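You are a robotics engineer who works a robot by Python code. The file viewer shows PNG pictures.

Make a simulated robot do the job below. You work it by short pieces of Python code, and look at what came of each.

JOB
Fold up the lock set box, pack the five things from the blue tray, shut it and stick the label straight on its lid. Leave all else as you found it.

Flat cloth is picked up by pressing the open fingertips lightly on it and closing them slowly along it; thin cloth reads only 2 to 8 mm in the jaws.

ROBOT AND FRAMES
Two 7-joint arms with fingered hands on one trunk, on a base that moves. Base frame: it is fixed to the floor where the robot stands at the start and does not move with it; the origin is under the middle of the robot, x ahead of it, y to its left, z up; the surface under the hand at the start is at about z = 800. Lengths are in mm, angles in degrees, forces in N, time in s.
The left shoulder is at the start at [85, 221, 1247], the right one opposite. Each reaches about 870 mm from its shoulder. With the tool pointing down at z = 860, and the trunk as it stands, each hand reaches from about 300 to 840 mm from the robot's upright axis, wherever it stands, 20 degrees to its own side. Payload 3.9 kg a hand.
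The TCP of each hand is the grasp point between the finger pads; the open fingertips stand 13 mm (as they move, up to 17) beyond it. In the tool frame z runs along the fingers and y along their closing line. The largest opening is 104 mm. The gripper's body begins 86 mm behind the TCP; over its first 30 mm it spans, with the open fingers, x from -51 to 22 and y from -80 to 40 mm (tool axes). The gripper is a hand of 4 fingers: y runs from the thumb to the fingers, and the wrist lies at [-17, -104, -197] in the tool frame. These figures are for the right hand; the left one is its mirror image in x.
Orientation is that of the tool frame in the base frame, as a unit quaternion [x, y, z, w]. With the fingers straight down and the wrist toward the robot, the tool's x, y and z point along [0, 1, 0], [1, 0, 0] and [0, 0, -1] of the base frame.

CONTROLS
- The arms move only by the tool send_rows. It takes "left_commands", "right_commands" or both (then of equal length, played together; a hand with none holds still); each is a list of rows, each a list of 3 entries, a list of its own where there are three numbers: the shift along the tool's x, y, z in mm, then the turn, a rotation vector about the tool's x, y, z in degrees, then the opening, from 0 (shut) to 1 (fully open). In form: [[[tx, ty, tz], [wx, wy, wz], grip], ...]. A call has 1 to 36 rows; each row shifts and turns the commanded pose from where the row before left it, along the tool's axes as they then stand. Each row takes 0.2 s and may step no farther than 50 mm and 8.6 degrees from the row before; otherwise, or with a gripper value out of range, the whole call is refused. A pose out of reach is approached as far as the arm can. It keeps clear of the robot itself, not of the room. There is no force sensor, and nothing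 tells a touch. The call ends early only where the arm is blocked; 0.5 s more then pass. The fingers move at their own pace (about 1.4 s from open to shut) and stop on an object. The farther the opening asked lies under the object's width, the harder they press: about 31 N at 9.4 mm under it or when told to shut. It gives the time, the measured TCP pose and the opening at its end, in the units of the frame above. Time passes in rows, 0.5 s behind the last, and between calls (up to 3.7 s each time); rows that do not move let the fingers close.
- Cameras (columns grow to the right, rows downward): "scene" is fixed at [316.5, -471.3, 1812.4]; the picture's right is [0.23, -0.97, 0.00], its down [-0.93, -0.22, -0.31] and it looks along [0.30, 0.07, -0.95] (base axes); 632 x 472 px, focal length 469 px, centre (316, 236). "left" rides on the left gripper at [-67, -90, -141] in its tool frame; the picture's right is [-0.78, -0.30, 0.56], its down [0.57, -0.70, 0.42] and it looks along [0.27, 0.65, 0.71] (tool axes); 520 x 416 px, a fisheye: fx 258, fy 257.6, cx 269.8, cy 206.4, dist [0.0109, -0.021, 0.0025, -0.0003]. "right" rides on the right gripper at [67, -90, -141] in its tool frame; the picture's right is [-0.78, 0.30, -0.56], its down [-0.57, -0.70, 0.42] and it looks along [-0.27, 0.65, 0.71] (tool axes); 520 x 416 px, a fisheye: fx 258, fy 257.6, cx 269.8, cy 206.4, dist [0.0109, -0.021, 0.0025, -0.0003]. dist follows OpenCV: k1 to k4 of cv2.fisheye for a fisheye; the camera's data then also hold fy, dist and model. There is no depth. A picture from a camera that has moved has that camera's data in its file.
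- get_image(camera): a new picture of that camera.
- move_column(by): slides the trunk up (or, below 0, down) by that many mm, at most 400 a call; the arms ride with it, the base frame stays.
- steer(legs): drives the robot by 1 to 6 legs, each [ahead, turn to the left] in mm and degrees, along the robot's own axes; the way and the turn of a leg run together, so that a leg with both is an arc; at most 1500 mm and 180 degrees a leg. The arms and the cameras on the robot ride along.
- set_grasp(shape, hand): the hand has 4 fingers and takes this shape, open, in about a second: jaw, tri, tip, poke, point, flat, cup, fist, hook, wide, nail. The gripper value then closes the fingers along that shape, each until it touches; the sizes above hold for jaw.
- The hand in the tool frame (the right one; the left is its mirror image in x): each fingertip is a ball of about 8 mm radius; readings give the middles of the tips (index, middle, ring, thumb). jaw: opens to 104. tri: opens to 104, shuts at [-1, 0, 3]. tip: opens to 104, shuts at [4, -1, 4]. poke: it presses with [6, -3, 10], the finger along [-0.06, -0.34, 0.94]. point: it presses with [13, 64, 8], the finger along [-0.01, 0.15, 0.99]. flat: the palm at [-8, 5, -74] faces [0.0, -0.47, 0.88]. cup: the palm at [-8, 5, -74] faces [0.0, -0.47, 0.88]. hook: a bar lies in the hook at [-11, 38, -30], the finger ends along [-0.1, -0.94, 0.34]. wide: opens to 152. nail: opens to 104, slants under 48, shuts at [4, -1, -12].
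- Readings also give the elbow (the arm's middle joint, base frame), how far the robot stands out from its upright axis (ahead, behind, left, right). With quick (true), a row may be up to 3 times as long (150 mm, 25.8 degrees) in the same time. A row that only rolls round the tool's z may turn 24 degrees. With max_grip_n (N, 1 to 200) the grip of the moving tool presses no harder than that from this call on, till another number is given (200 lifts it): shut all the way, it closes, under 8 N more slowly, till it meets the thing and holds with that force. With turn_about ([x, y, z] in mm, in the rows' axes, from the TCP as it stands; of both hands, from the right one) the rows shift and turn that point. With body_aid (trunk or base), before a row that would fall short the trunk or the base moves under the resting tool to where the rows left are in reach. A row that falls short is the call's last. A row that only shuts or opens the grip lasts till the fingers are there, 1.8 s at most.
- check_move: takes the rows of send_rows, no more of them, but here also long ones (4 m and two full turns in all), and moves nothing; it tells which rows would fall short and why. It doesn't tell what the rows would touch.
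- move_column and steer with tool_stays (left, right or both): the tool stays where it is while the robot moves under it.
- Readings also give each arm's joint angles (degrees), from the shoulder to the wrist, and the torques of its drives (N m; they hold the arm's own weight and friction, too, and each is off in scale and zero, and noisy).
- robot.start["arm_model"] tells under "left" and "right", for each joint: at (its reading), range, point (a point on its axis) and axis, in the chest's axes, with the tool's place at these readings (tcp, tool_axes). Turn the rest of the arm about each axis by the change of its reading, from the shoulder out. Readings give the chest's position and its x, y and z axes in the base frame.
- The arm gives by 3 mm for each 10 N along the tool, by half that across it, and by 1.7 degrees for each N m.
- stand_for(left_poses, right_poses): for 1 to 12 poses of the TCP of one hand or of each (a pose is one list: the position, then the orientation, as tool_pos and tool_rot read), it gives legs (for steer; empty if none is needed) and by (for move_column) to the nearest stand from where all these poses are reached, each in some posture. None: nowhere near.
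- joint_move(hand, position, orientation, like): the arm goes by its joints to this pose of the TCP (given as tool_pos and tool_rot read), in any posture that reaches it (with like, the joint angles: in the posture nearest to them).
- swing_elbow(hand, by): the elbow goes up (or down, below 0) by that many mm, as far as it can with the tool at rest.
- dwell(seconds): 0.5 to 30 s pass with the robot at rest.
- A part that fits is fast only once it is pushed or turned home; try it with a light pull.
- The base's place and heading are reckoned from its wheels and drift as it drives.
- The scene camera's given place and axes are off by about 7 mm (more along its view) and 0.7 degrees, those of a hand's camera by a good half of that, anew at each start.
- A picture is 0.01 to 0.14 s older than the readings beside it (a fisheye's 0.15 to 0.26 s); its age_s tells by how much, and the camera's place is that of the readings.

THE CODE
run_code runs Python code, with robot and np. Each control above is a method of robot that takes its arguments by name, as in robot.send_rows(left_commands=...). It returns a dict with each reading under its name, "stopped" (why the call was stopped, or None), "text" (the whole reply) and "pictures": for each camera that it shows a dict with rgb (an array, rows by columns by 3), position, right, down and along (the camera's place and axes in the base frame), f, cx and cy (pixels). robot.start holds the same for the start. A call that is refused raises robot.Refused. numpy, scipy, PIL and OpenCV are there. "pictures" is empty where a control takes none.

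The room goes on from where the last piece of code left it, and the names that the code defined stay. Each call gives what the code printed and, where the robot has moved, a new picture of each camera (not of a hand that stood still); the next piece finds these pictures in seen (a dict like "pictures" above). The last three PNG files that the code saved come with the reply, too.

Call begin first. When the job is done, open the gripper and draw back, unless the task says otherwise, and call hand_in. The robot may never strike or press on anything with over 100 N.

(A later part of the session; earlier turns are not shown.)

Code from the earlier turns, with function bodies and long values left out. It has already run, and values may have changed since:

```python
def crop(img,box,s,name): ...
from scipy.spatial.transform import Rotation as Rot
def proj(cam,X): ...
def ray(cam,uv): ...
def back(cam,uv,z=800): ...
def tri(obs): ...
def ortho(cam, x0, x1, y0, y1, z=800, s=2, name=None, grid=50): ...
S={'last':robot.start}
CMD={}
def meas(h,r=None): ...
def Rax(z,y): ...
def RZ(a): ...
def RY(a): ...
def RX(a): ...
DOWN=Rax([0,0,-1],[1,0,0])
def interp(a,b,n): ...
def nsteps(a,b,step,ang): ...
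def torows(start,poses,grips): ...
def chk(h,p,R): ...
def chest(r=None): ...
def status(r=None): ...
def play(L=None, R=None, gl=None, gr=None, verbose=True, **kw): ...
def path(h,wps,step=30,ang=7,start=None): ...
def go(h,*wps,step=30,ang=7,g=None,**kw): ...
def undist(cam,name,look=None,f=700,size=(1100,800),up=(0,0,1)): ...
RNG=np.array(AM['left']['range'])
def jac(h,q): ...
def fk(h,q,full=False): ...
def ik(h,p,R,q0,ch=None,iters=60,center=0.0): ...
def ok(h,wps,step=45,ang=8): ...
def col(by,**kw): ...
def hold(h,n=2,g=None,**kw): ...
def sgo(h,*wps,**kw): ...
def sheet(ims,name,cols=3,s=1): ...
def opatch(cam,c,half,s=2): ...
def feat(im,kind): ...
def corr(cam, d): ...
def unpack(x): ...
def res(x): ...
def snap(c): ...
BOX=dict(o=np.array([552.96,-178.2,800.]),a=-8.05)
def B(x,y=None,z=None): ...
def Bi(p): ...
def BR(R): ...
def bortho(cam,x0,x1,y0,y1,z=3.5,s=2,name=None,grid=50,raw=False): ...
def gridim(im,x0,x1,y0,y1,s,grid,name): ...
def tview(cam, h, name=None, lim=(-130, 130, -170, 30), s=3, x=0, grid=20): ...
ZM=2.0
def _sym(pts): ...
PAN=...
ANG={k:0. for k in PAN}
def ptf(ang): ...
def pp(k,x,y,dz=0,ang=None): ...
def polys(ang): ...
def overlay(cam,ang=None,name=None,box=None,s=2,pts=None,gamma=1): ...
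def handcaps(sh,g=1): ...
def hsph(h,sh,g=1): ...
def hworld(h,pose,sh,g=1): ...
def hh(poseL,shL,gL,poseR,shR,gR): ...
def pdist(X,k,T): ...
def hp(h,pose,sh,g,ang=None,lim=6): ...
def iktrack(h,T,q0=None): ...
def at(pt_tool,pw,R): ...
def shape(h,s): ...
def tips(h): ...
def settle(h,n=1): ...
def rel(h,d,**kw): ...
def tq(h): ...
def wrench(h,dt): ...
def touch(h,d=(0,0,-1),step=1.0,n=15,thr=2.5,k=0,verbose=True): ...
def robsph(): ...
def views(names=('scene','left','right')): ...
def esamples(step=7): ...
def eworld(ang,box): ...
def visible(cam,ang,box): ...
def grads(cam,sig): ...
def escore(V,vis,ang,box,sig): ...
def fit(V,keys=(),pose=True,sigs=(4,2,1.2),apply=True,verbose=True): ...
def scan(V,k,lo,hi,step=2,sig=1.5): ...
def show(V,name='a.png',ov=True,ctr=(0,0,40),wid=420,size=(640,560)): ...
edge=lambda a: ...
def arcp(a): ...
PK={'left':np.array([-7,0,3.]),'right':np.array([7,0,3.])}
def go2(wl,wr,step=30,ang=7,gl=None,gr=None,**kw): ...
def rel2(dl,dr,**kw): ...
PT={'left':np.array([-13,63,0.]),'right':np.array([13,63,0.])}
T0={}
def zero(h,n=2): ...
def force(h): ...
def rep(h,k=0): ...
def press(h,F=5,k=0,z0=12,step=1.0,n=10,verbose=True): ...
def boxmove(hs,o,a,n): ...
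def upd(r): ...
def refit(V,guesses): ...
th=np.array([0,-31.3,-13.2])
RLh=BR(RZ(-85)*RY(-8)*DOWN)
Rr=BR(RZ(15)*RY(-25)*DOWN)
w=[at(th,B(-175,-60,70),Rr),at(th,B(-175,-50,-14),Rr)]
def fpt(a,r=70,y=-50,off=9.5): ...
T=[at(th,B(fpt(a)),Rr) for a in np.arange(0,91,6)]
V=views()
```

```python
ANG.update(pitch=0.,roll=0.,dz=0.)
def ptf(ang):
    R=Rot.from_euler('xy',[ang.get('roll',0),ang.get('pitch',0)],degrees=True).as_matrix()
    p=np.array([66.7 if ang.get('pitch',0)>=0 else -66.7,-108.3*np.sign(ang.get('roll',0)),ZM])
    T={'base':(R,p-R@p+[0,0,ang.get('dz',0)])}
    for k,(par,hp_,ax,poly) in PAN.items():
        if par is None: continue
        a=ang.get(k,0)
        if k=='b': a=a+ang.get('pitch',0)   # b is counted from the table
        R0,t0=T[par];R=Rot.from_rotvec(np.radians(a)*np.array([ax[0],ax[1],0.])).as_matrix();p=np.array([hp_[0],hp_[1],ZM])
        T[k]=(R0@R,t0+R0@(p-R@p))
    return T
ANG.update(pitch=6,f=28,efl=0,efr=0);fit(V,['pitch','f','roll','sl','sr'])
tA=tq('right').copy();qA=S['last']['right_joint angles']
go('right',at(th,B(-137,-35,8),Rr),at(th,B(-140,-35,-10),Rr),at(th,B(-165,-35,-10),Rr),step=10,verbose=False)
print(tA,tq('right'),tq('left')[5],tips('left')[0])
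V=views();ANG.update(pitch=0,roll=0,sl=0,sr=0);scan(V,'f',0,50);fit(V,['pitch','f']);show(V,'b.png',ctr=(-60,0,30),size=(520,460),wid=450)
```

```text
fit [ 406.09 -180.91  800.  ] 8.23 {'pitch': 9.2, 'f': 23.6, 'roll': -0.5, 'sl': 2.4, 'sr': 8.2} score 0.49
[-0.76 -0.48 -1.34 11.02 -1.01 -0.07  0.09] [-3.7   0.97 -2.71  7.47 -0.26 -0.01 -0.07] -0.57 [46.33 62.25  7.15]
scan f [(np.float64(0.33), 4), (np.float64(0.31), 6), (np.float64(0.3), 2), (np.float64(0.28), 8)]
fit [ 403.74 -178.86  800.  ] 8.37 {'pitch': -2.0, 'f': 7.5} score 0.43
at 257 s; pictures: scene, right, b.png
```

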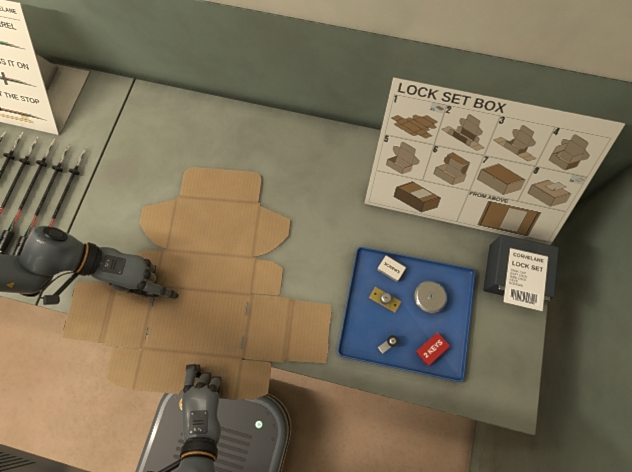

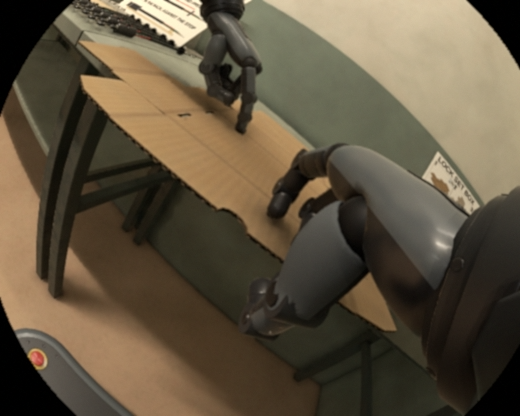

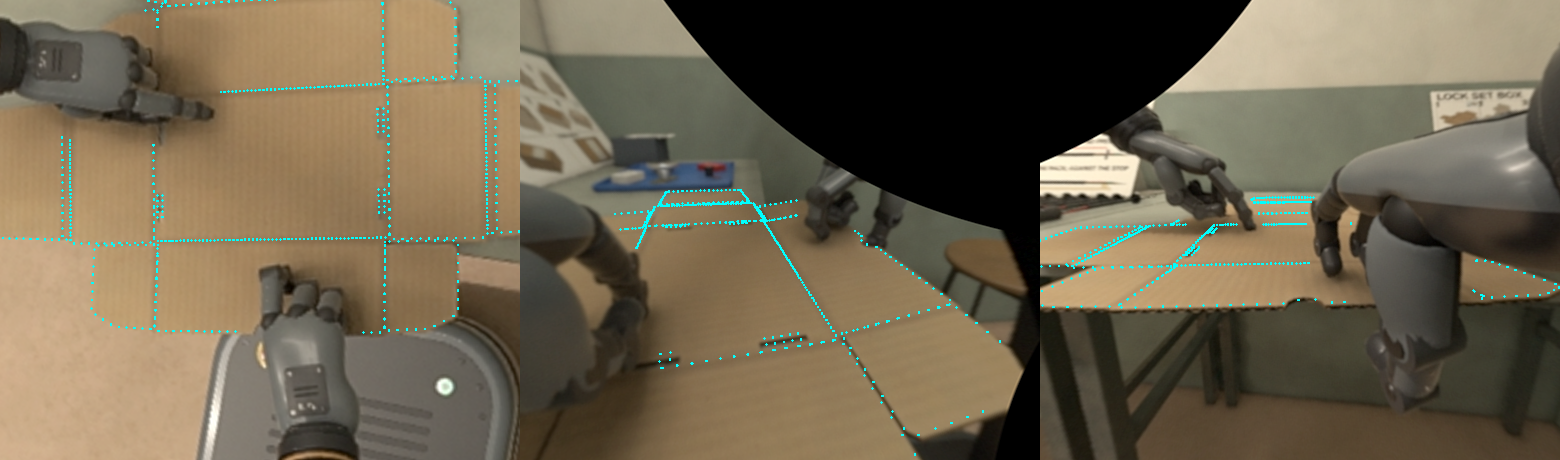

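```python
ANG.update(pitch=0,f=5)
WQ=1/np.array([.45,.5,.4,.3,.07,.08,.04])
def force(h,k=0):
    p,R,pts,axs=fk(h,S['last'][h+'_joint angles'],True);c0,A=chest()
    tp=p+R@np.array(S['last'][h+'_fingertips'][k]);J=np.cross(axs,tp-pts)/1000
    F=np.linalg.lstsq(J*WQ[:,None],(tq(h)-T0[h])*WQ,rcond=None)[0];return RZ(-BOX['a']).apply(-A@F)
def rep(h,k=0):
    print(h[0],Bi(CMD[h][0]),'e',RZ(-BOX['a']).apply(meas(h)[0]-CMD[h][0]),'tip',tips(h)[k],S['last'][h+'_fingertips'][k],'F',force(h,k))
def press(h,F=5,k=0,z0=15,step=1.5,n=12,verbose=True):
    dz=Bi(CMD[h][0]+CMD[h][1].apply(S['last'][h+'_fingertips'][k]))[2]-z0
    if dz>0: rel(h,[0,0,-dz],step=6,verbose=False)
    zero(h,1)
    for i in range(n):
        rel(h,[0,0,-step],verbose=False)
        if force(h,k)[2]>F: break
    if verbose: rep(h,k)
rel('left',[0,0,45],step=15,verbose=False);shape('left','jaw') if False else None
rel('left',[0,20,20],verbose=False);shape('left','jaw');shape('left','poke')
RLh=BR(RZ(-90)*RY(-18)*DOWN)
sgo('left',at(PK['left'],B(22,55,40),RLh),step=20,verbose=False)
press('left',12)
Rr=BR(RZ(8)*RY(-25)*DOWN)
go('right',at(th,B(-165,-35,-9),Rr),at(th,B(-137,-35,-8),Rr),step=12,verbose=False);zero('right')
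for a in (100,120,135): print(a,hp('left',CMD['left'],'poke',1,dict(ANG,f=a),lim=10),hh(CMD['left'],'poke',1,at(th,B(fpt(a,y=-35)),Rr),'nail',.44),hp('right',at(th,B(fpt(a,y=-35)),Rr),'nail',.44,dict(ANG,f=a)))
for seg in ([6,12,18,24,30],[36,42,48,54,60],[66,72,78,84,90]):
    play(R=[at(th,B(fpt(a,y=-35)),Rr) for a in seg],verbose=False);print(seg[-1]);rep('right',3);rep('left')
ANG['f']=90;V=views();fit(V,['f','pitch']);show(V,'a.png',ctr=(-60,0,30),size=(520,460),wid=450)
```

```text
l [29.   55.93  6.82] e [0.48 1.76 7.28] tip [24.07 60.11 11.55] [-5.4, -3.1, 1.7] F [ 0.54  7.75 15.46]
100 ['index-base:-7', 'index-table:-3'] (53.0, 'palm', 'index') ['thumb-f:-2']
120 ['index-base:-7', 'index-table:-3'] (48.5, 'palm', 'index') ['thumb-f:-1']
135 ['index-base:-7', 'index-table:-3'] (47.7, 'palm', 'index') ['thumb-f:-1']
30
r [-98.46 -30.28  30.04] e [-2.2  -0.23 -0.24] tip [-134.21  -35.18   27.33] [0.1, -31.7, -12.2] F [ 1.16  0.34 -5.96]
l [29.   55.93  6.82] e [ 2.31 -2.25  5.28] tip [24.8  54.13  8.7 ] [-6.5, -1.5, 3.1] F [ 0.32 -4.64  8.7 ]
60
r [-76.31 -30.28  59.14] e [-1.91 -0.3   0.96] tip [-111.03  -34.58   58.67] [0.7, -30.5, -12.8] F [ 0.4  -1.64 -7.86]
l [29.   55.93  6.82] e [-0.28 -1.97  7.08] tip [21.41 53.51 10.72] [-7.3, -0.6, 3.2] F [ 0.59 -2.34 12.58]
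90
r [-42.58 -30.28  73.26] e [-3.43  0.82  2.04] tip [-79.51 -33.42  74.2 ] [0.8, -31.0, -13.3] F [-3.39 -1.99 -5.41]
l [29.   55.93  6.82] e [ 2.68 -2.51  5.78] tip [24.38 53.54  9.18] [-7.3, -1.2, 3.2] F [ 4.09 -2.31 10.43]
fit [ 405.04 -184.16  800.  ] 9.93 {'f': 87.9, 'pitch': -1.7} score 0.54
at 277 s; pictures: scene, right, left, a.png
```

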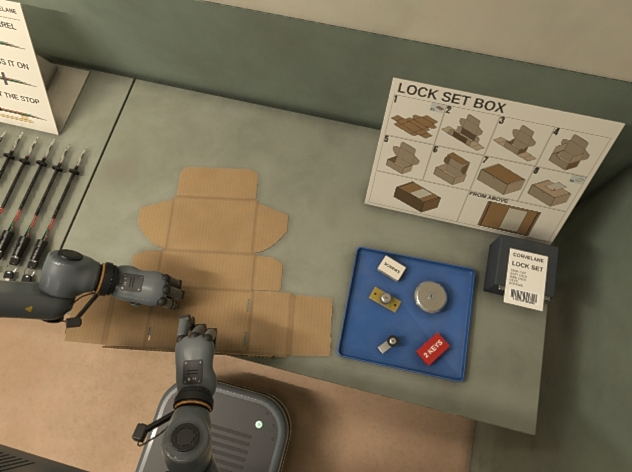

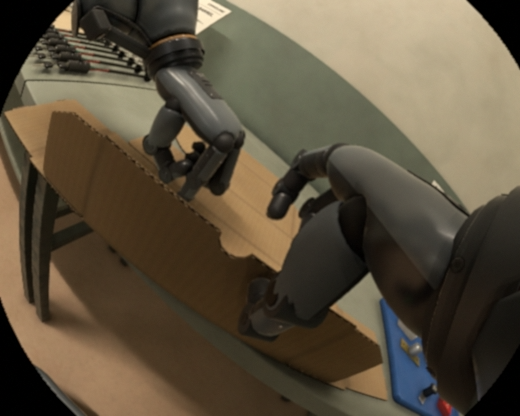

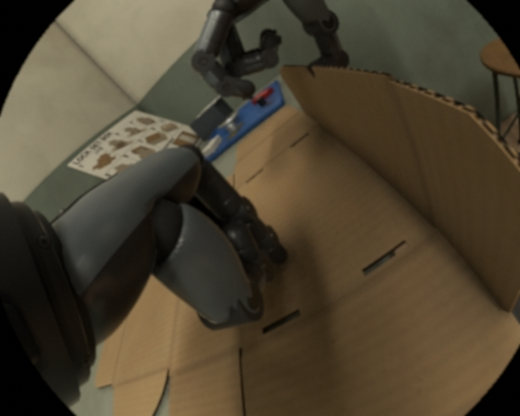

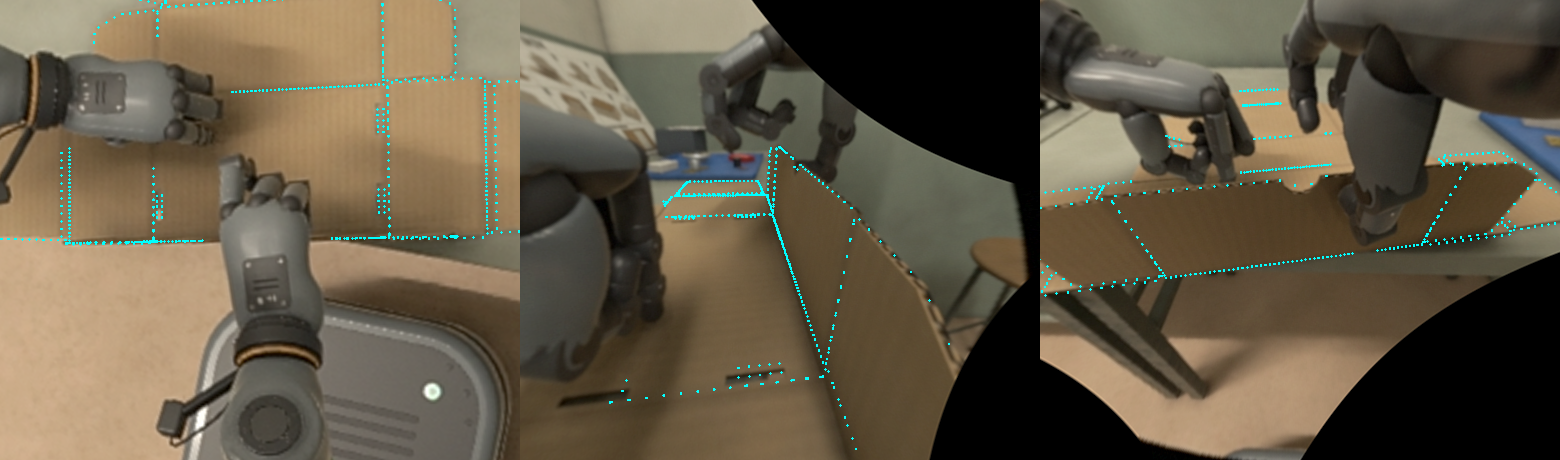

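```python
ANG['pitch']=0;fit(V,['f'])
play(R=[at(th,B(fpt(a,y=-35,r=68)),Rr) for a in np.arange(94,131,6)],verbose=False);rep('right',3);rep('left')
ANG['f']=128;V=views();fit(V,['f']);show(V,'a.png',ctr=(-30,0,30),size=(520,460),wid=450)
play(R=[at(th,B(fpt(a,y=-35,r=68)),Rr) for a in np.arange(124,55,-8)],verbose=False);rep('right',3)
V=views();scan(V,'f',50,120);fit(V,['f','efl','efr']);show(V,'b.png',ctr=(-60,0,30),size=(520,460),wid=450)
upd(robot.dwell(seconds=10));V=views();fit(V,['f'])
```

```text
fit [ 405.34 -183.66  800.  ] 9.81 {'f': 85.9} score 0.52
r [  3.46 -31.12  61.46] e [-1.78 -0.06  4.14] tip [-32.32 -35.36  63.04] [-0.2, -32.1, -12.2] F [-11.29  -2.88   1.56]
l [29.64 60.18  6.82] e [ 2.47 -2.24  5.78] tip [24.81 58.24  9.18] [-7.3, -1.2, 3.2] F [ 4.22 -2.73  9.84]
fit [ 406.89 -183.06  800.  ] 9.63 {'f': 127.5} score 0.49
r [-75.22 -31.02  57.4 ] e [-2.26  2.34  2.4 ] tip [-112.29  -32.42   58.57] [0.4, -32.2, -13.8] F [-2.14 -1.45  9.51]
scan f [(np.float64(0.56), 74), (np.float64(0.53), 72), (np.float64(0.48), 76), (np.float64(0.48), 70)]
fit [ 407.24 -182.91  800.  ] 9.63 {'f': 73.4, 'efl': 0.0, 'efr': -0.5} score 0.51
fit [ 409.04 -182.76  800.  ] 9.79 {'f': 73.2} score 0.5
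at 291 s; pictures: scene, right, left, a.png, b.png
```

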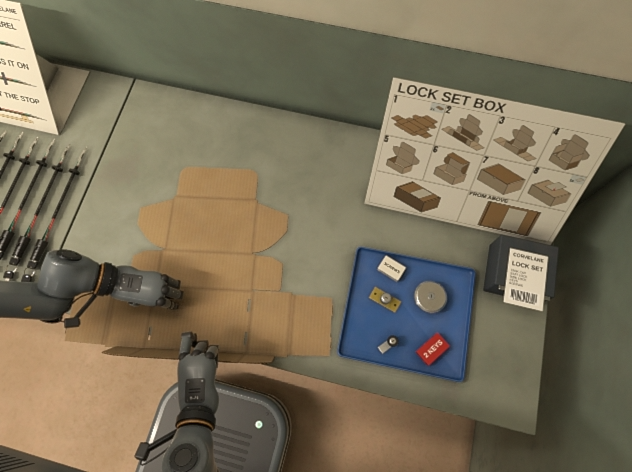

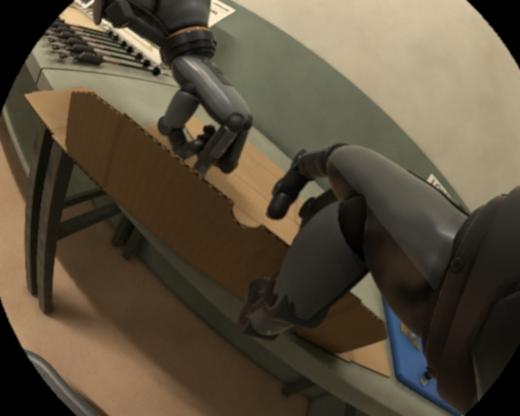

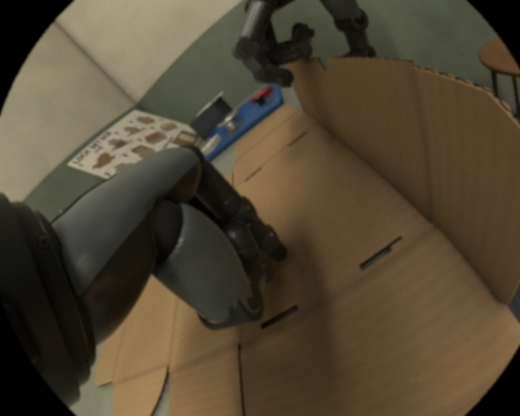

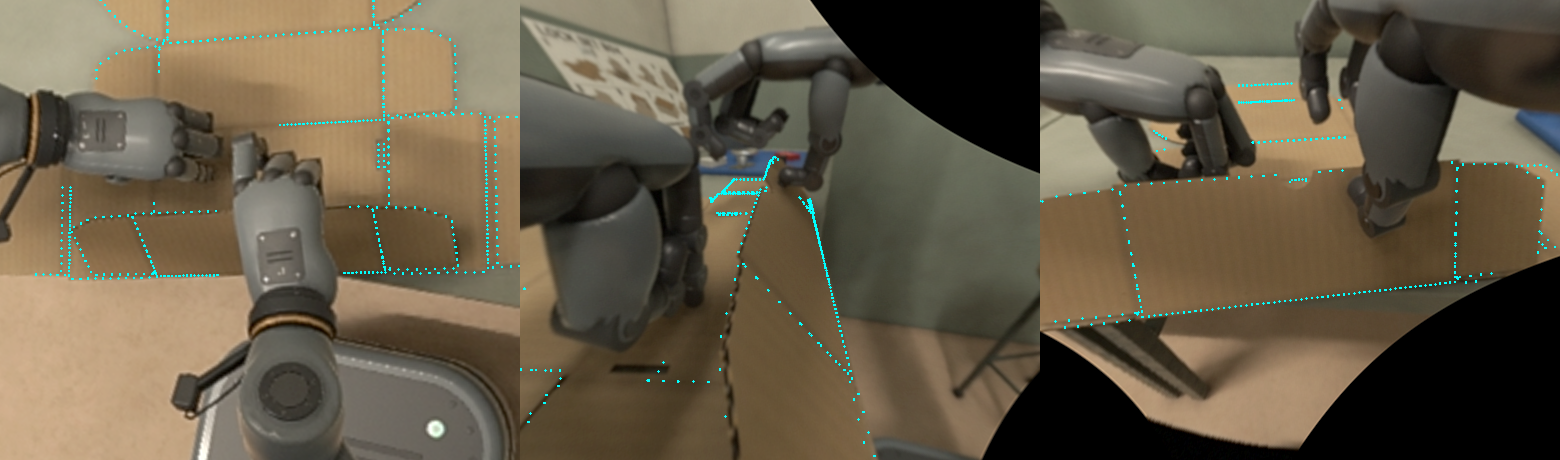

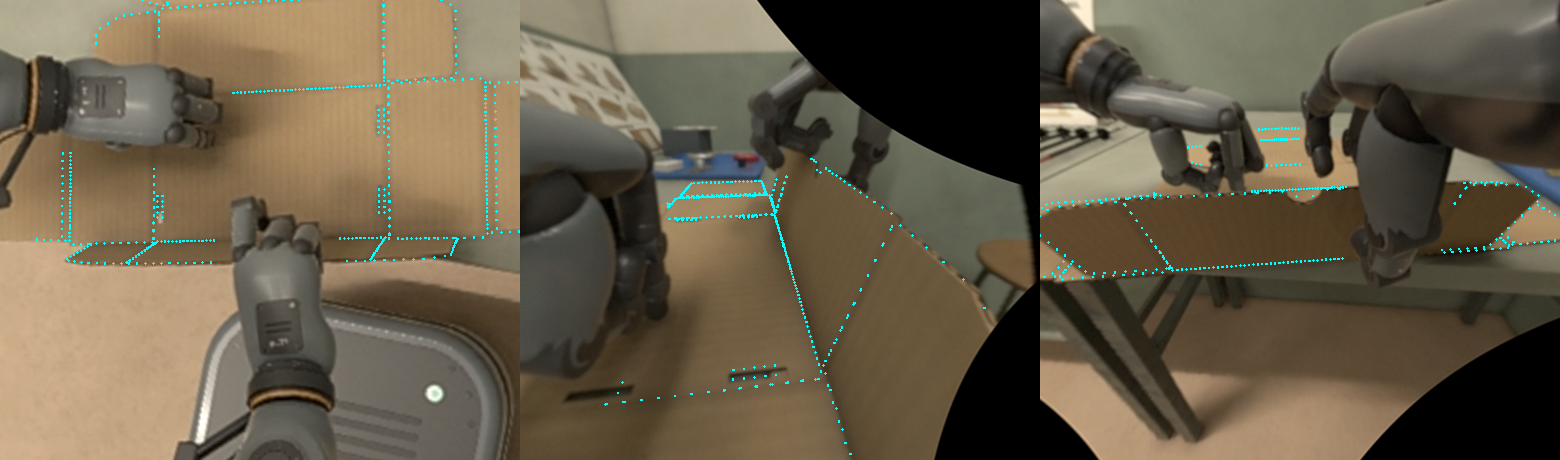

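```python
rel('right',[0,0,12],step=6,verbose=False);rel('right',[0,0,30],step=15,verbose=False);rep('right',3)
V=views();scan(V,'f',50,120);fit(V,['f','efl','efr']);show(V,'b.png',ctr=(-60,0,30),size=(520,460),wid=450)
upd(robot.dwell(seconds=15));V=views();fit(V,['f'])
```

```text
r [-77.47 -30.74  99.4 ] e [-3.7   2.19 -0.2 ] tip [-115.99  -32.3    98.02] [0.4, -32.2, -13.8] F [ 2.3  -0.97 -3.77]
scan f [(np.float64(0.54), 74), (np.float64(0.54), 76), (np.float64(0.52), 72), (np.float64(0.47), 70)]
fit [ 406.34 -180.21  800.  ] 10.13 {'f': 75.5, 'efl': 2.1, 'efr': -1.1} score 0.49
fit [ 405.89 -179.36  800.  ] 10.03 {'f': 75.6} score 0.49
at 308 s; pictures: scene, right, b.png
```

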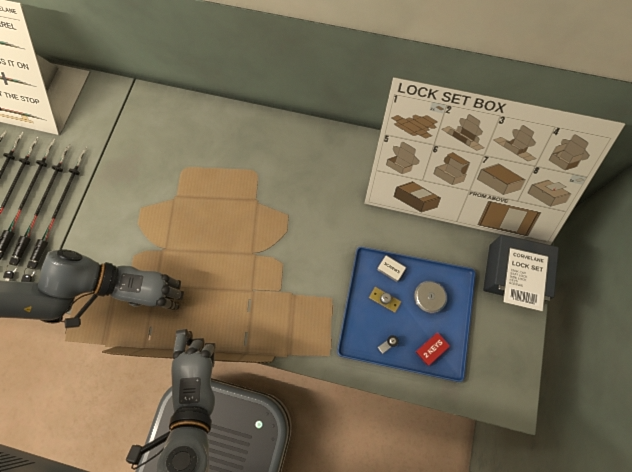

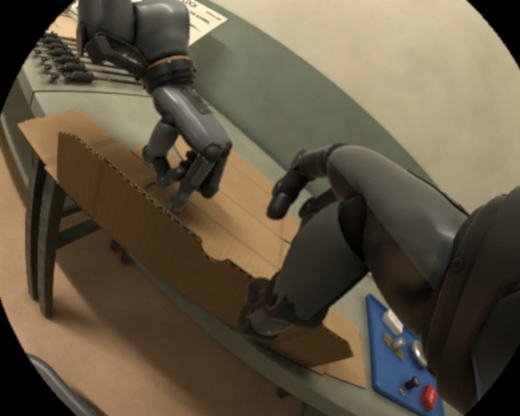

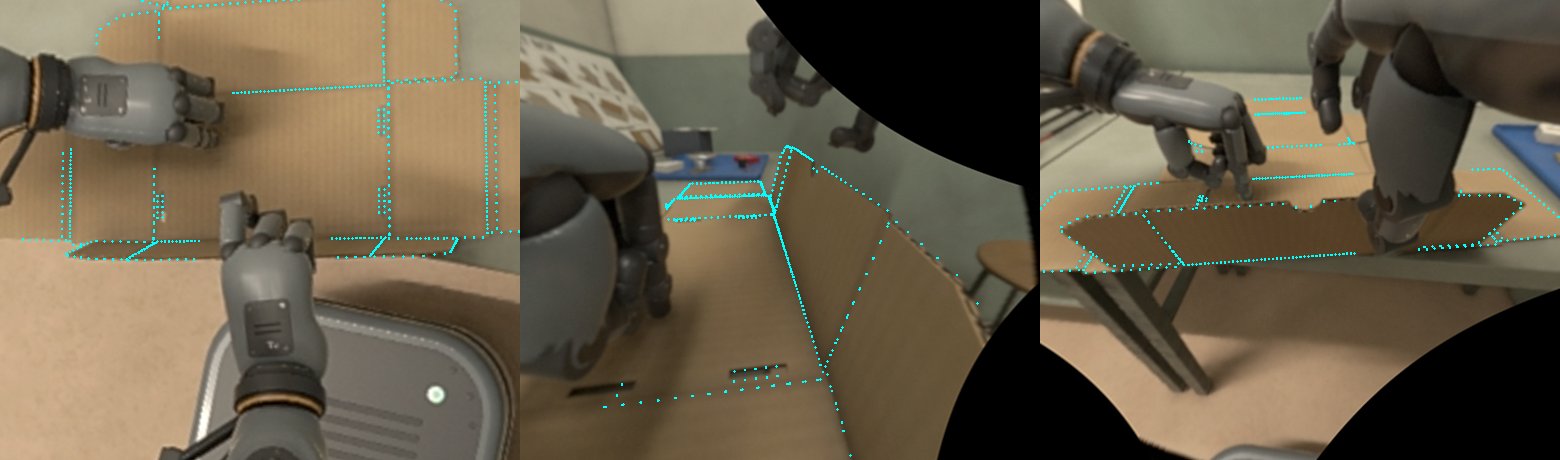

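```python
ANG.update(efl=0,efr=0)
rel('left',[0,0,18],step=9,verbose=False);go('left',at(PK['left'],B(44,58,22),BR(RZ(-90)*RY(-18)*DOWN)),verbose=False);press('left',9,z0=13,step=2)
Rr=BR(RZ(8)*RY(-22)*DOWN)
def foldf(amax,hold_s=0):
    go('right',at(th,B(-120,-35,100),Rr),at(th,B(-112,-35,68),Rr),step=15,verbose=False)
    play(R=[at(th,B(fpt(a,y=-35,r=68)),Rr) for a in list(np.arange(70,amax,7))+[amax]],verbose=False)
    ANG['f']=amax-2;V=views();fit(V,['f'],pose=False)
    if hold_s: upd(robot.dwell(seconds=hold_s))
    play(R=[at(th,B(fpt(a,y=-35,r=68)),Rr) for a in np.arange(amax-6,84,-8)]+[at(th,B(-95,-35,74),Rr),at(th,B(-108,-35,78),Rr),at(th,B(-115,-35,100),Rr)],verbose=False)
    V=views();scan(V,'f',60,110);fit(V,['f']);return V
V=foldf(137);V=foldf(137,15)
show(V,'b.png',ctr=(-60,0,30),size=(520,460),wid=450)
```

```text
l [51.   58.93  5.72] e [0.96 1.1  6.98] tip [45.15 59.97  9.27] [-6.8, -1.0, 3.3] F [ 0.98  4.06 16.44]
fit [ 405.89 -179.36  800.  ] 10.03 {'f': 135.0} score 0.42
scan f [(np.float64(0.61), 92), (np.float64(0.57), 94), (np.float64(0.57), 90), (np.float64(0.55), 88)]
fit [ 411.14 -186.16  800.  ] 10.99 {'f': 89.5} score 0.52
fit [ 411.14 -186.16  800.  ] 10.99 {'f': 135.1} score 0.47
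scan f [(np.float64(0.66), 108), (np.float64(0.63), 106), (np.float64(0.63), 110), (np.float64(0.54), 86)]
fit [ 409.79 -186.91  800.  ] 11.71 {'f': 108.9} score 0.53
at 341 s; pictures: scene, right, left, b.png
```

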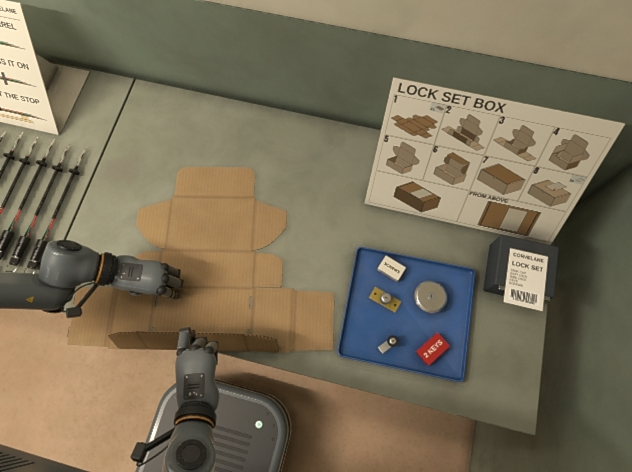

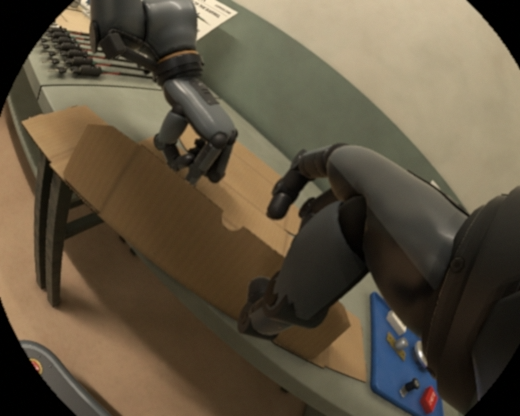

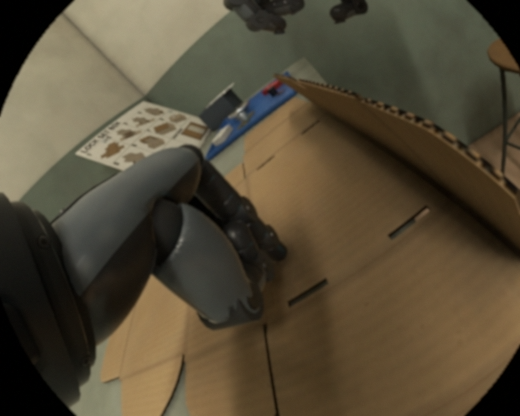

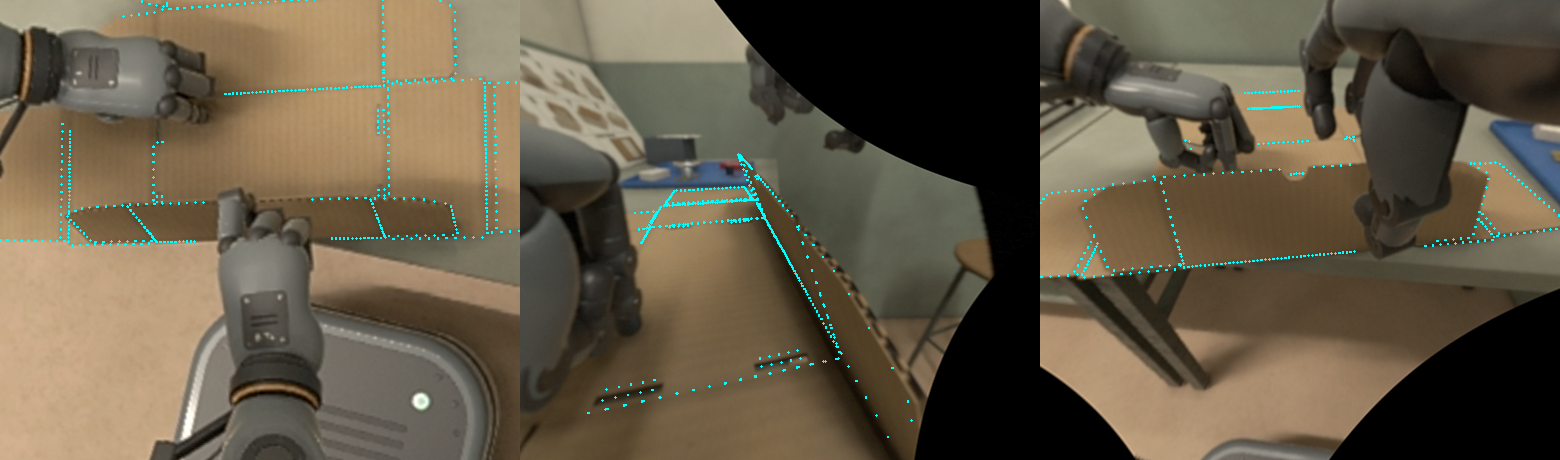

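```python
rel('right',[0,0,30],verbose=False);shape('right','jaw')
Rr=BR(RZ(0)*DOWN);mid=np.array([-11,39,4.])
def fin(a,r=66,y=-50): return pp('f',-66.7-r,y,9.0,dict(ANG,f=a))
w=[at(mid,B(-15,-50,120),Rr),at(mid,B(-15,-50,68),Rr)]
print(hp('right',w[1],'jaw',.6),hh(CMD['left'],'poke',1,w[1],'jaw',.6),hp('right',at(mid,B(fin(62)),Rr),'jaw',.6,dict(ANG,f=62)))
go('right',*w,step=15,g=.6,verbose=False)
def unf(amin,hs):
    play(R=[at(mid,B(fin(a)),Rr) for a in list(np.arange(105,amin,-7))+[amin]],verbose=False);t1=S['last']['time_s']
    ANG['f']=amin;V=views();fit(V,['f'])
    upd(robot.dwell(seconds=hs));print(S['last']['time_s']-t1)
    play(R=[at(mid,B(fin(a)),Rr) for a in np.arange(amin+7,115,7)],verbose=False)
    V=views();scan(V,'f',60,110);fit(V,['f']);return V
V=unf(62,8)
show(V,'b.png',ctr=(-60,0,30),size=(520,460),wid=450)
```

```text
[] (84.6, 'palm', 'index') ['index-f:-1', 'middle-f:-0', 'ring-f:2']
fit [ 412.49 -187.16  800.  ] 11.79 {'f': 53.0} score 0.44
8.0
scan f [(np.float64(0.58), 64), (np.float64(0.55), 70), (np.float64(0.54), 68), (np.float64(0.5), 66)]
fit [ 410.54 -187.21  800.  ] 11.65 {'f': 65.8} score 0.48
at 357 s; pictures: scene, right, b.png
```

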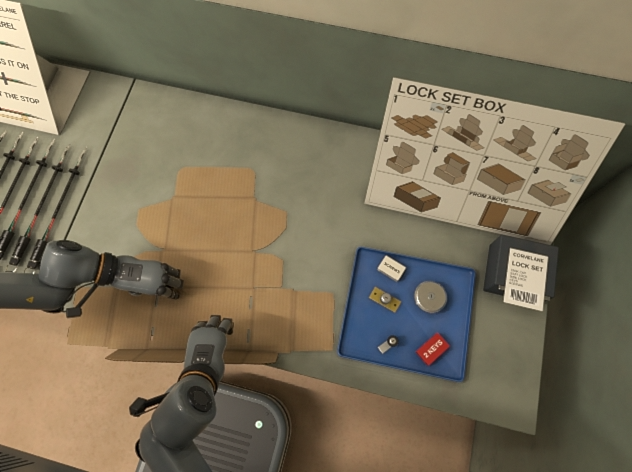

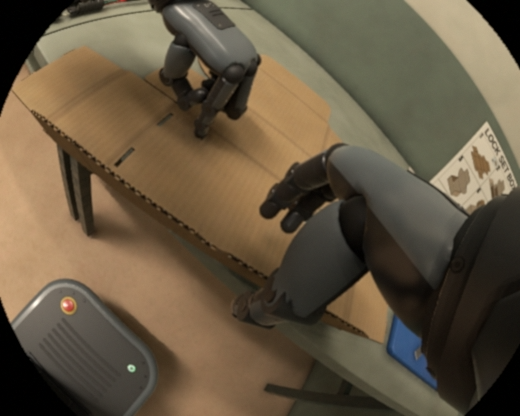

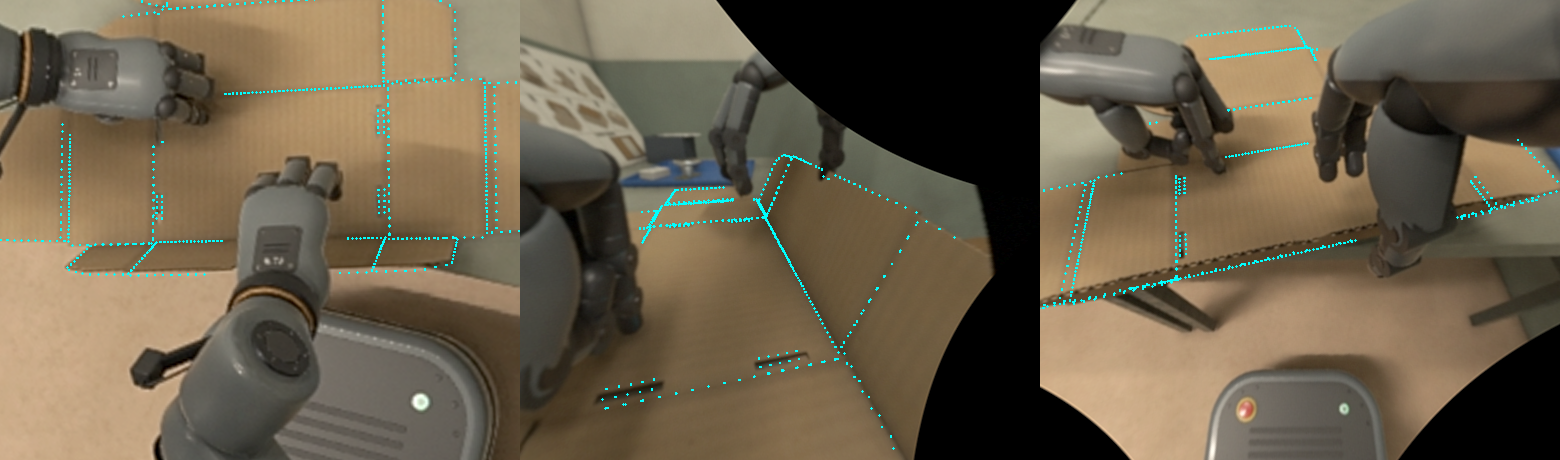

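```python
tj=np.array(S['last']['right_fingertips'][3]);print(tj)
Rr=BR(RY(-10)*DOWN)
def foldf2(amax,hs):
    play(R=path('right',[at(tj,B(fpt(62,y=-35,r=68)),Rr)],step=10)+[at(tj,B(fpt(a,y=-35,r=68)),Rr) for a in list(np.arange(68,amax,7))+[amax]],verbose=False)
    ANG['f']=amax-2;V=views();fit(V,['f'])
    if hs: upd(robot.dwell(seconds=hs))
    play(R=[at(tj,B(fpt(a,y=-35,r=68)),Rr) for a in np.arange(amax-6,68,-8)],verbose=False)
    V=views();scan(V,'f',60,110);fit(V,['f']);return V
print(hp('right',at(tj,B(fpt(113,y=-35,r=68)),Rr),'jaw',.6,dict(ANG,f=113)),hh(CMD['left'],'poke',1,at(tj,B(fpt(113,y=-35,r=68)),Rr),'jaw',.6))
V=foldf2(113,15)
show(V,'b.png',ctr=(-60,0,30),size=(520,460),wid=450)
```

```text
[  0.3 -40.1   3.3]
['thumb-f:0'] (67.7, 'palm', 'index')
fit [ 409.39 -188.01  800.  ] 11.65 {'f': 115.3} score 0.5
scan f [(np.float64(0.58), 82), (np.float64(0.55), 80), (np.float64(0.55), 84), (np.float64(0.49), 78)]
fit [ 407.64 -188.11  800.  ] 11.87 {'f': 83.5} score 0.49
at 376 s; pictures: scene, right, b.png
```

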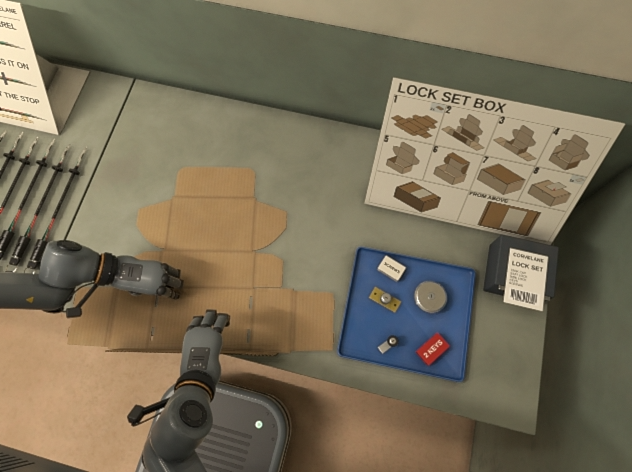

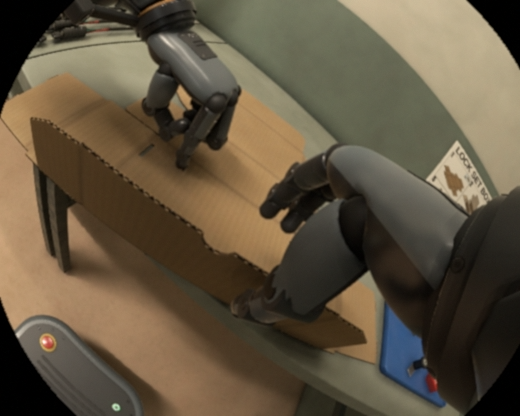

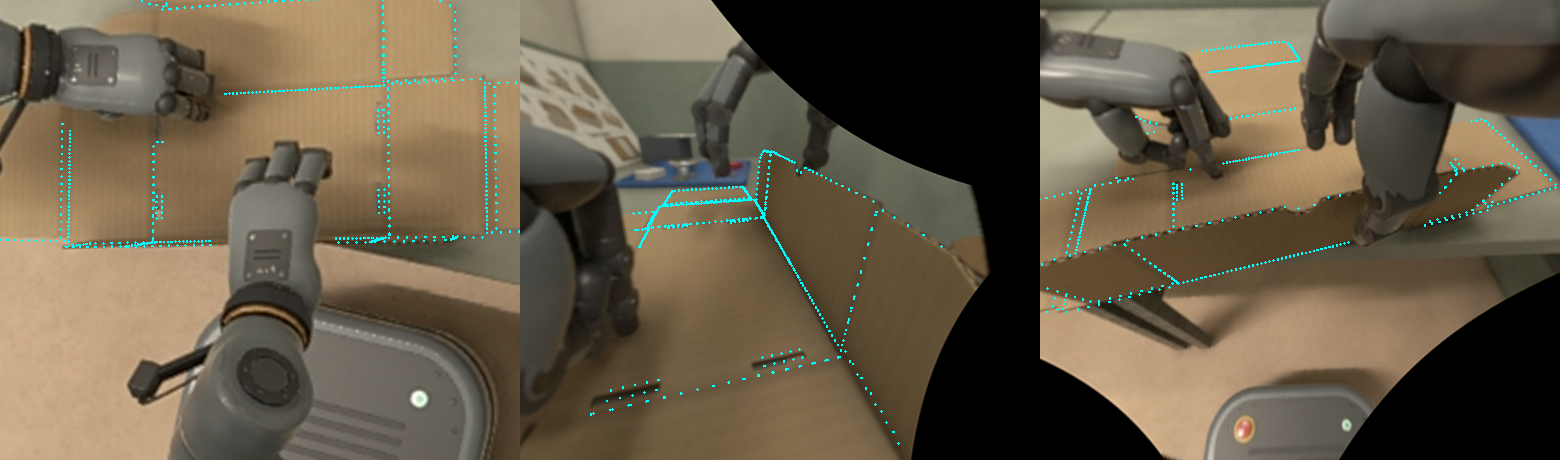

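```python
def edge_x(y): return 351+(y+170)*0.0145
for y in (-100,0,50,80): p=B(-66.7,y,0);print(y,edge_x(p[1])-p[0])
def bpt(a,r=121,y=70,off=8.5): return pp('base',66.7-r,y,-off,dict(ANG,pitch=a))
c0,A=chest()
for dzc in (0,-100):
  for yaw in (10,25,40):
    for p0_,p1_ in ((55,25),(65,30)):
        T=[at(PT['right'],B(bpt(a)),BR(RZ(yaw)*RY(-np.interp(a,[0,65],[p0_,p1_]))*DOWN)) for a in np.arange(0,66,5)]
        q=np.array(S['last']['right_joint angles'],float);ch=(c0+[0,0,dzc],A);out=[]
        for i,t in enumerate(path('right',[T[0]])+T):
            q,e,pts=ik('right',*t,q,ch=ch,iters=14,center=.1);out.append((e,np.minimum(q-RNG[:,0],RNG[:,1]-q).min(),q.round().astype(int).tolist(),pts[3].round(),pts[5].round()))
        k=len(out)-len(T);print(dzc,yaw,p0_,round(max(o[0] for o in out),1),round(min(o[1] for o in out)),out[k][2:],out[-1][2])
```

```text
-100 -13.818396714014682
0 8.174035765333088
50 19.170252005006944
80 25.767981748811337
0 10 55 0.0 20 ([-3, 18, -80, 52, -120, -73, 152], array([  96., -465., 1039.]), array([ 113., -254.,  769.])) [-9, 35, -73, 112, -64, -48, 84]
0 10 65 0.0 9 ([1, 5, -80, 27, -124, -88, 162], array([ 116., -402., 1033.]), array([ 120., -251.,  725.])) [-6, 36, -76, 108, -72, -49, 95]
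0 25 55 0.0 12 ([7, 26, -87, 56, -123, -68, 159], array([ 141., -503., 1052.]), array([ 152., -309.,  769.])) [6, 48, -79, 115, -57, -38, 88]
0 25 65 0.0 3 ([8, 14, -89, 34, -126, -83, 168], array([ 150., -443., 1039.]), array([ 159., -304.,  725.])) [9, 48, -82, 111, -69, -38, 103]
0 40 55 0.0 2 ([19, 29, -98, 56, -126, -66, 169], array([ 199., -516., 1070.]), array([ 205., -351.,  769.])) [25, 56, -90, 113, -62, -25, 105]
0 40 65 21.1 1 ([19, 15, -106, 33, -121, -84, 171], array([ 200., -451., 1051.]), array([ 210., -345.,  725.])) [30, 56, -94, 109, -78, -28, 124]
-100 10 55 0.0 10 ([-8, 32, -76, 84, -118, -63, 137], array([  65., -531.,  965.]), array([ 113., -254.,  769.])) [-13, 34, -72, 130, -54, -56, 63]
-100 10 65 0.0 10 ([-4, 27, -79, 71, -123, -75, 144], array([  91., -507.,  952.]), array([ 120., -251.,  725.])) [-10, 37, -74, 127, -62, -54, 74]
-100 25 55 0.0 8 ([1, 41, -80, 88, -122, -56, 147], array([ 115., -572.,  986.]), array([ 152., -309.,  769.])) [4, 51, -76, 135, -41, -47, 68]
-100 25 65 0.0 8 ([6, 34, -85, 75, -126, -69, 153], array([ 139., -543.,  970.]), array([ 159., -304.,  725.])) [7, 53, -79, 131, -52, -44, 81]
-100 40 55 0.0 7 ([-37, 10, -31, 87, -46, 48, 28], array([ -57., -423.,  980.]), array([ 205., -351.,  769.])) [15, 62, -77, 135, -30, -29, 67]
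-100 40 65 0.0 7 ([19, 38, -94, 75, -127, -68, 164], array([ 201., -558.,  994.]), array([ 210., -345.,  725.])) [30, 65, -90, 129, -55, -29, 100]
at 376 s; pictures: none, as the robot has not moved
```

```python
go('right',CMD['right'][0]+[0,0,50],step=15,verbose=False);rel('right',[-60,-40,0],verbose=False);shape('right','point')
rel('left',[0,0,20],step=10,verbose=False)
go('left',at(PK['left'],B(114,62,24),BR(RZ(-92)*RY(-18)*DOWN)),verbose=False);press('left',11,z0=13,step=1.5)
RB=lambda a:BR(RZ(5)*RY(-np.interp(a,[0,70],[55,25]))*DOWN)
for a in (0,20,40,55,70):
    an=dict(ANG,pitch=a);t=at(PT['right'],B(bpt(a,y=72,r=122)),RB(a))
    print(a,hp('left',CMD['left'],'poke',1,an,lim=10),hp('right',t,'point',1,an,lim=5),hh(CMD['left'],'poke',1,t,'point',1))
w=[at(PT['right'],B(-130,30,110),RB(30)),at(PT['right'],B(-110,72,40),RB(0)),at(PT['right'],B(-90,72,-16),RB(0))]
print([hp('right',t,'point',1,lim=3) for t in path('right',w)])
sgo('right',*w,step=20,ang=6);print(tips('right'))
V=views();fit(V,['f']);show(V,'b.png',ctr=(-60,40,10),size=(520,460),wid=450)
```

```text
l [121.03  62.68   5.61] e [ 1.57 -1.38  7.29] tip [115.95  60.4    9.83] [-6.6, 0.1, 3.3] F [ 0.4  -0.16 11.9 ]
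0 ['index-b:-8', 'index-table:-4'] ['index-base:-8', 'index-f:-8', 'wrist-table:-82', 'flange-table:-68', 'cam-table:-76', 'bracket-table:-65', 'palm-table:-41', 'index-table:-14', 'middle-table:-50', 'ring-table:-48', 'thumb-table:-61'] (152.9, 'index', 'index')
20 ['index-b:-8', 'index-table:-4'] ['index-base:-5', 'index-f:-5', 'wrist-table:-1', 'cam-table:-2', 'middle-table:3', 'thumb-table:-5'] (145.0, 'index', 'index')
40 ['index-b:-8', 'index-table:-4'] ['index-base:-2', 'index-f:-2'] (124.3, 'palm', 'index')
55 ['index-b:-8', 'index-table:-4'] ['index-base:-1', 'index-f:0'] (102.0, 'palm', 'index')
70 ['index-b:-8', 'cam-sl:5', 'cam-pl:4', 'cam-il:5', 'index-table:-4'] ['index-base:-1', 'index-f:1'] (77.9, 'palm', 'index')
[[], [], [], [], [], [], [], ['wrist-table:-4', 'cam-table:0'], ['wrist-table:-36', 'flange-table:-21', 'cam-table:-29', 'bracket-table:-18', 'middle-table:-4', 'ring-table:-1', 'thumb-table:-14'], ['wrist-table:-64', 'flange-table:-49', 'cam-table:-57', 'bracket-table:-46', 'palm-table:-23', 'middle-table:-32', 'ring-table:-29', 'thumb-table:-42'], ['wrist-table:-92', 'flange-table:-77', 'cam-table:-85', 'bracket-table:-74', 'palm-table:-51', 'index-table:-24', 'middle-table:-60', 'ring-table:-57', 'thumb-table:-70']]
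left p [ 515.2 -100.2  811.8] err [2.02 1.67 6.19] aerr [-0.51  0.24 -0.04] gap 0.3 q [46, 54, -100, 84, 8, 24, 41]
right p [ 274.5 -157.3  734.6] err [0.56 1.8  2.21] aerr [-0.13  0.02 -0.08] gap 0.0 q [-15, 12, -64, 48, -138, -74, 154]
t 390.4 stopped None
[[ -88.81   74.23  -13.67]
 [-172.03   42.92  -39.68]
 [-176.53   22.97  -38.71]
 [-130.08   76.37  -25.88]]
fit [ 408.69 -186.46  800.  ] 11.51 {'f': 82.4} score 0.48
at 390 s; pictures: scene, right, left, b.png
```

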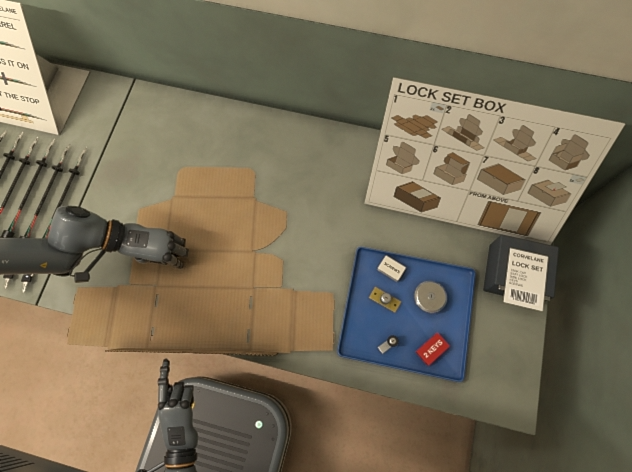

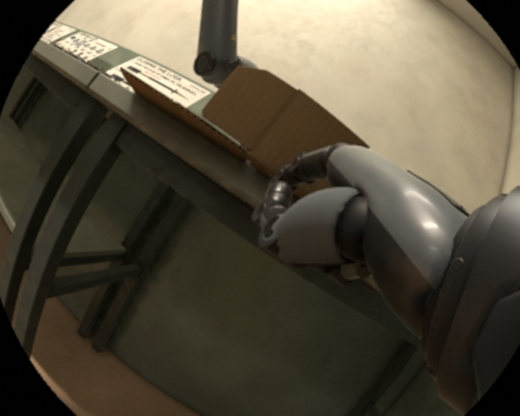

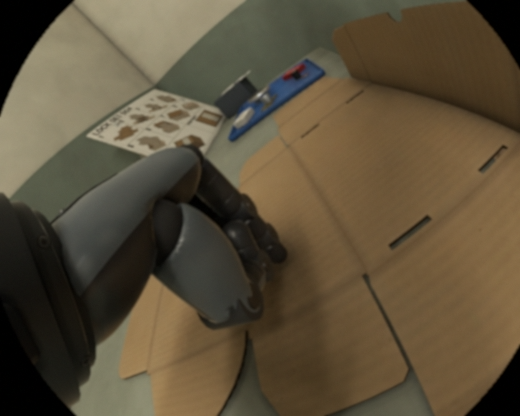

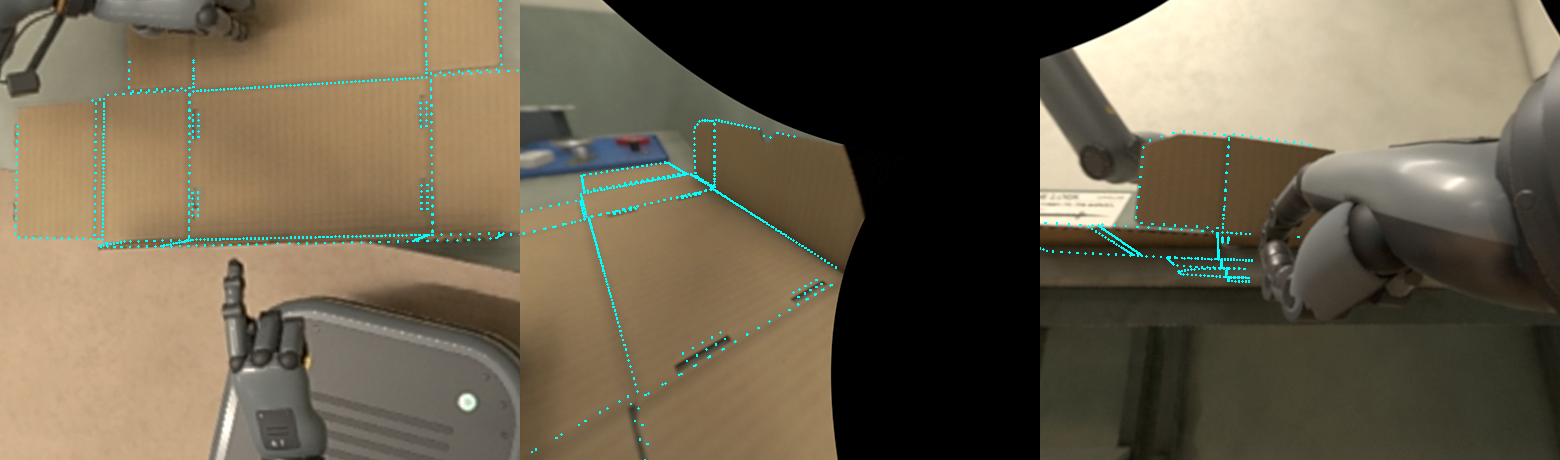

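```python
def hp(h,pose,sh,g,ang=None,lim=6):
    X,r,n=hworld(h,pose,sh,g);Xb=Bi(X);T=ptf(ang or ANG);out=[]
    for k in PAN:
        d=pdist(Xb,k,T)-r
        for nm in dict.fromkeys(n[d<lim]): out.append(f'{nm}-{k}:{d[n==nm].min():.0f}')
    dx=np.maximum(edge_x(X[:,1])-X[:,0],0);d=np.where(dx>0,np.hypot(dx,np.maximum(Xb[:,2],0)),Xb[:,2])-r
    for nm in dict.fromkeys(n[d<lim]): out.append(f'{nm}-table:{d[n==nm].min():.0f}')
    return out
go('right',at(PT['right'],B(-56,74,-18),RB(0)),step=10,verbose=False);print(tips('right')[0])
T=[at(PT['right'],B(bpt(a,y=74,r=np.interp(a,[0,8,16],[123,123,119]))),RB(a)) for a in np.arange(0,33,4)]
play(R=T,verbose=False);rep('left')
ANG['pitch']=32;V=views();fit(V,['pitch','f']);show(V,'b.png',ctr=(0,40,40),size=(520,460),wid=550)
```

```text
[-57.42  75.5  -18.17]
l [119.27  62.03   5.61] e [ 1.58 -0.86  7.99] tip [114.35  61.36  11.09] [-6.5, -0.8, 2.4] F [ 0.7   0.87 13.41]
fit [ 413.09 -186.56  800.  ] 11.91 {'pitch': 31.6, 'f': 81.6} score 0.52
at 394 s; pictures: scene, right, b.png
```

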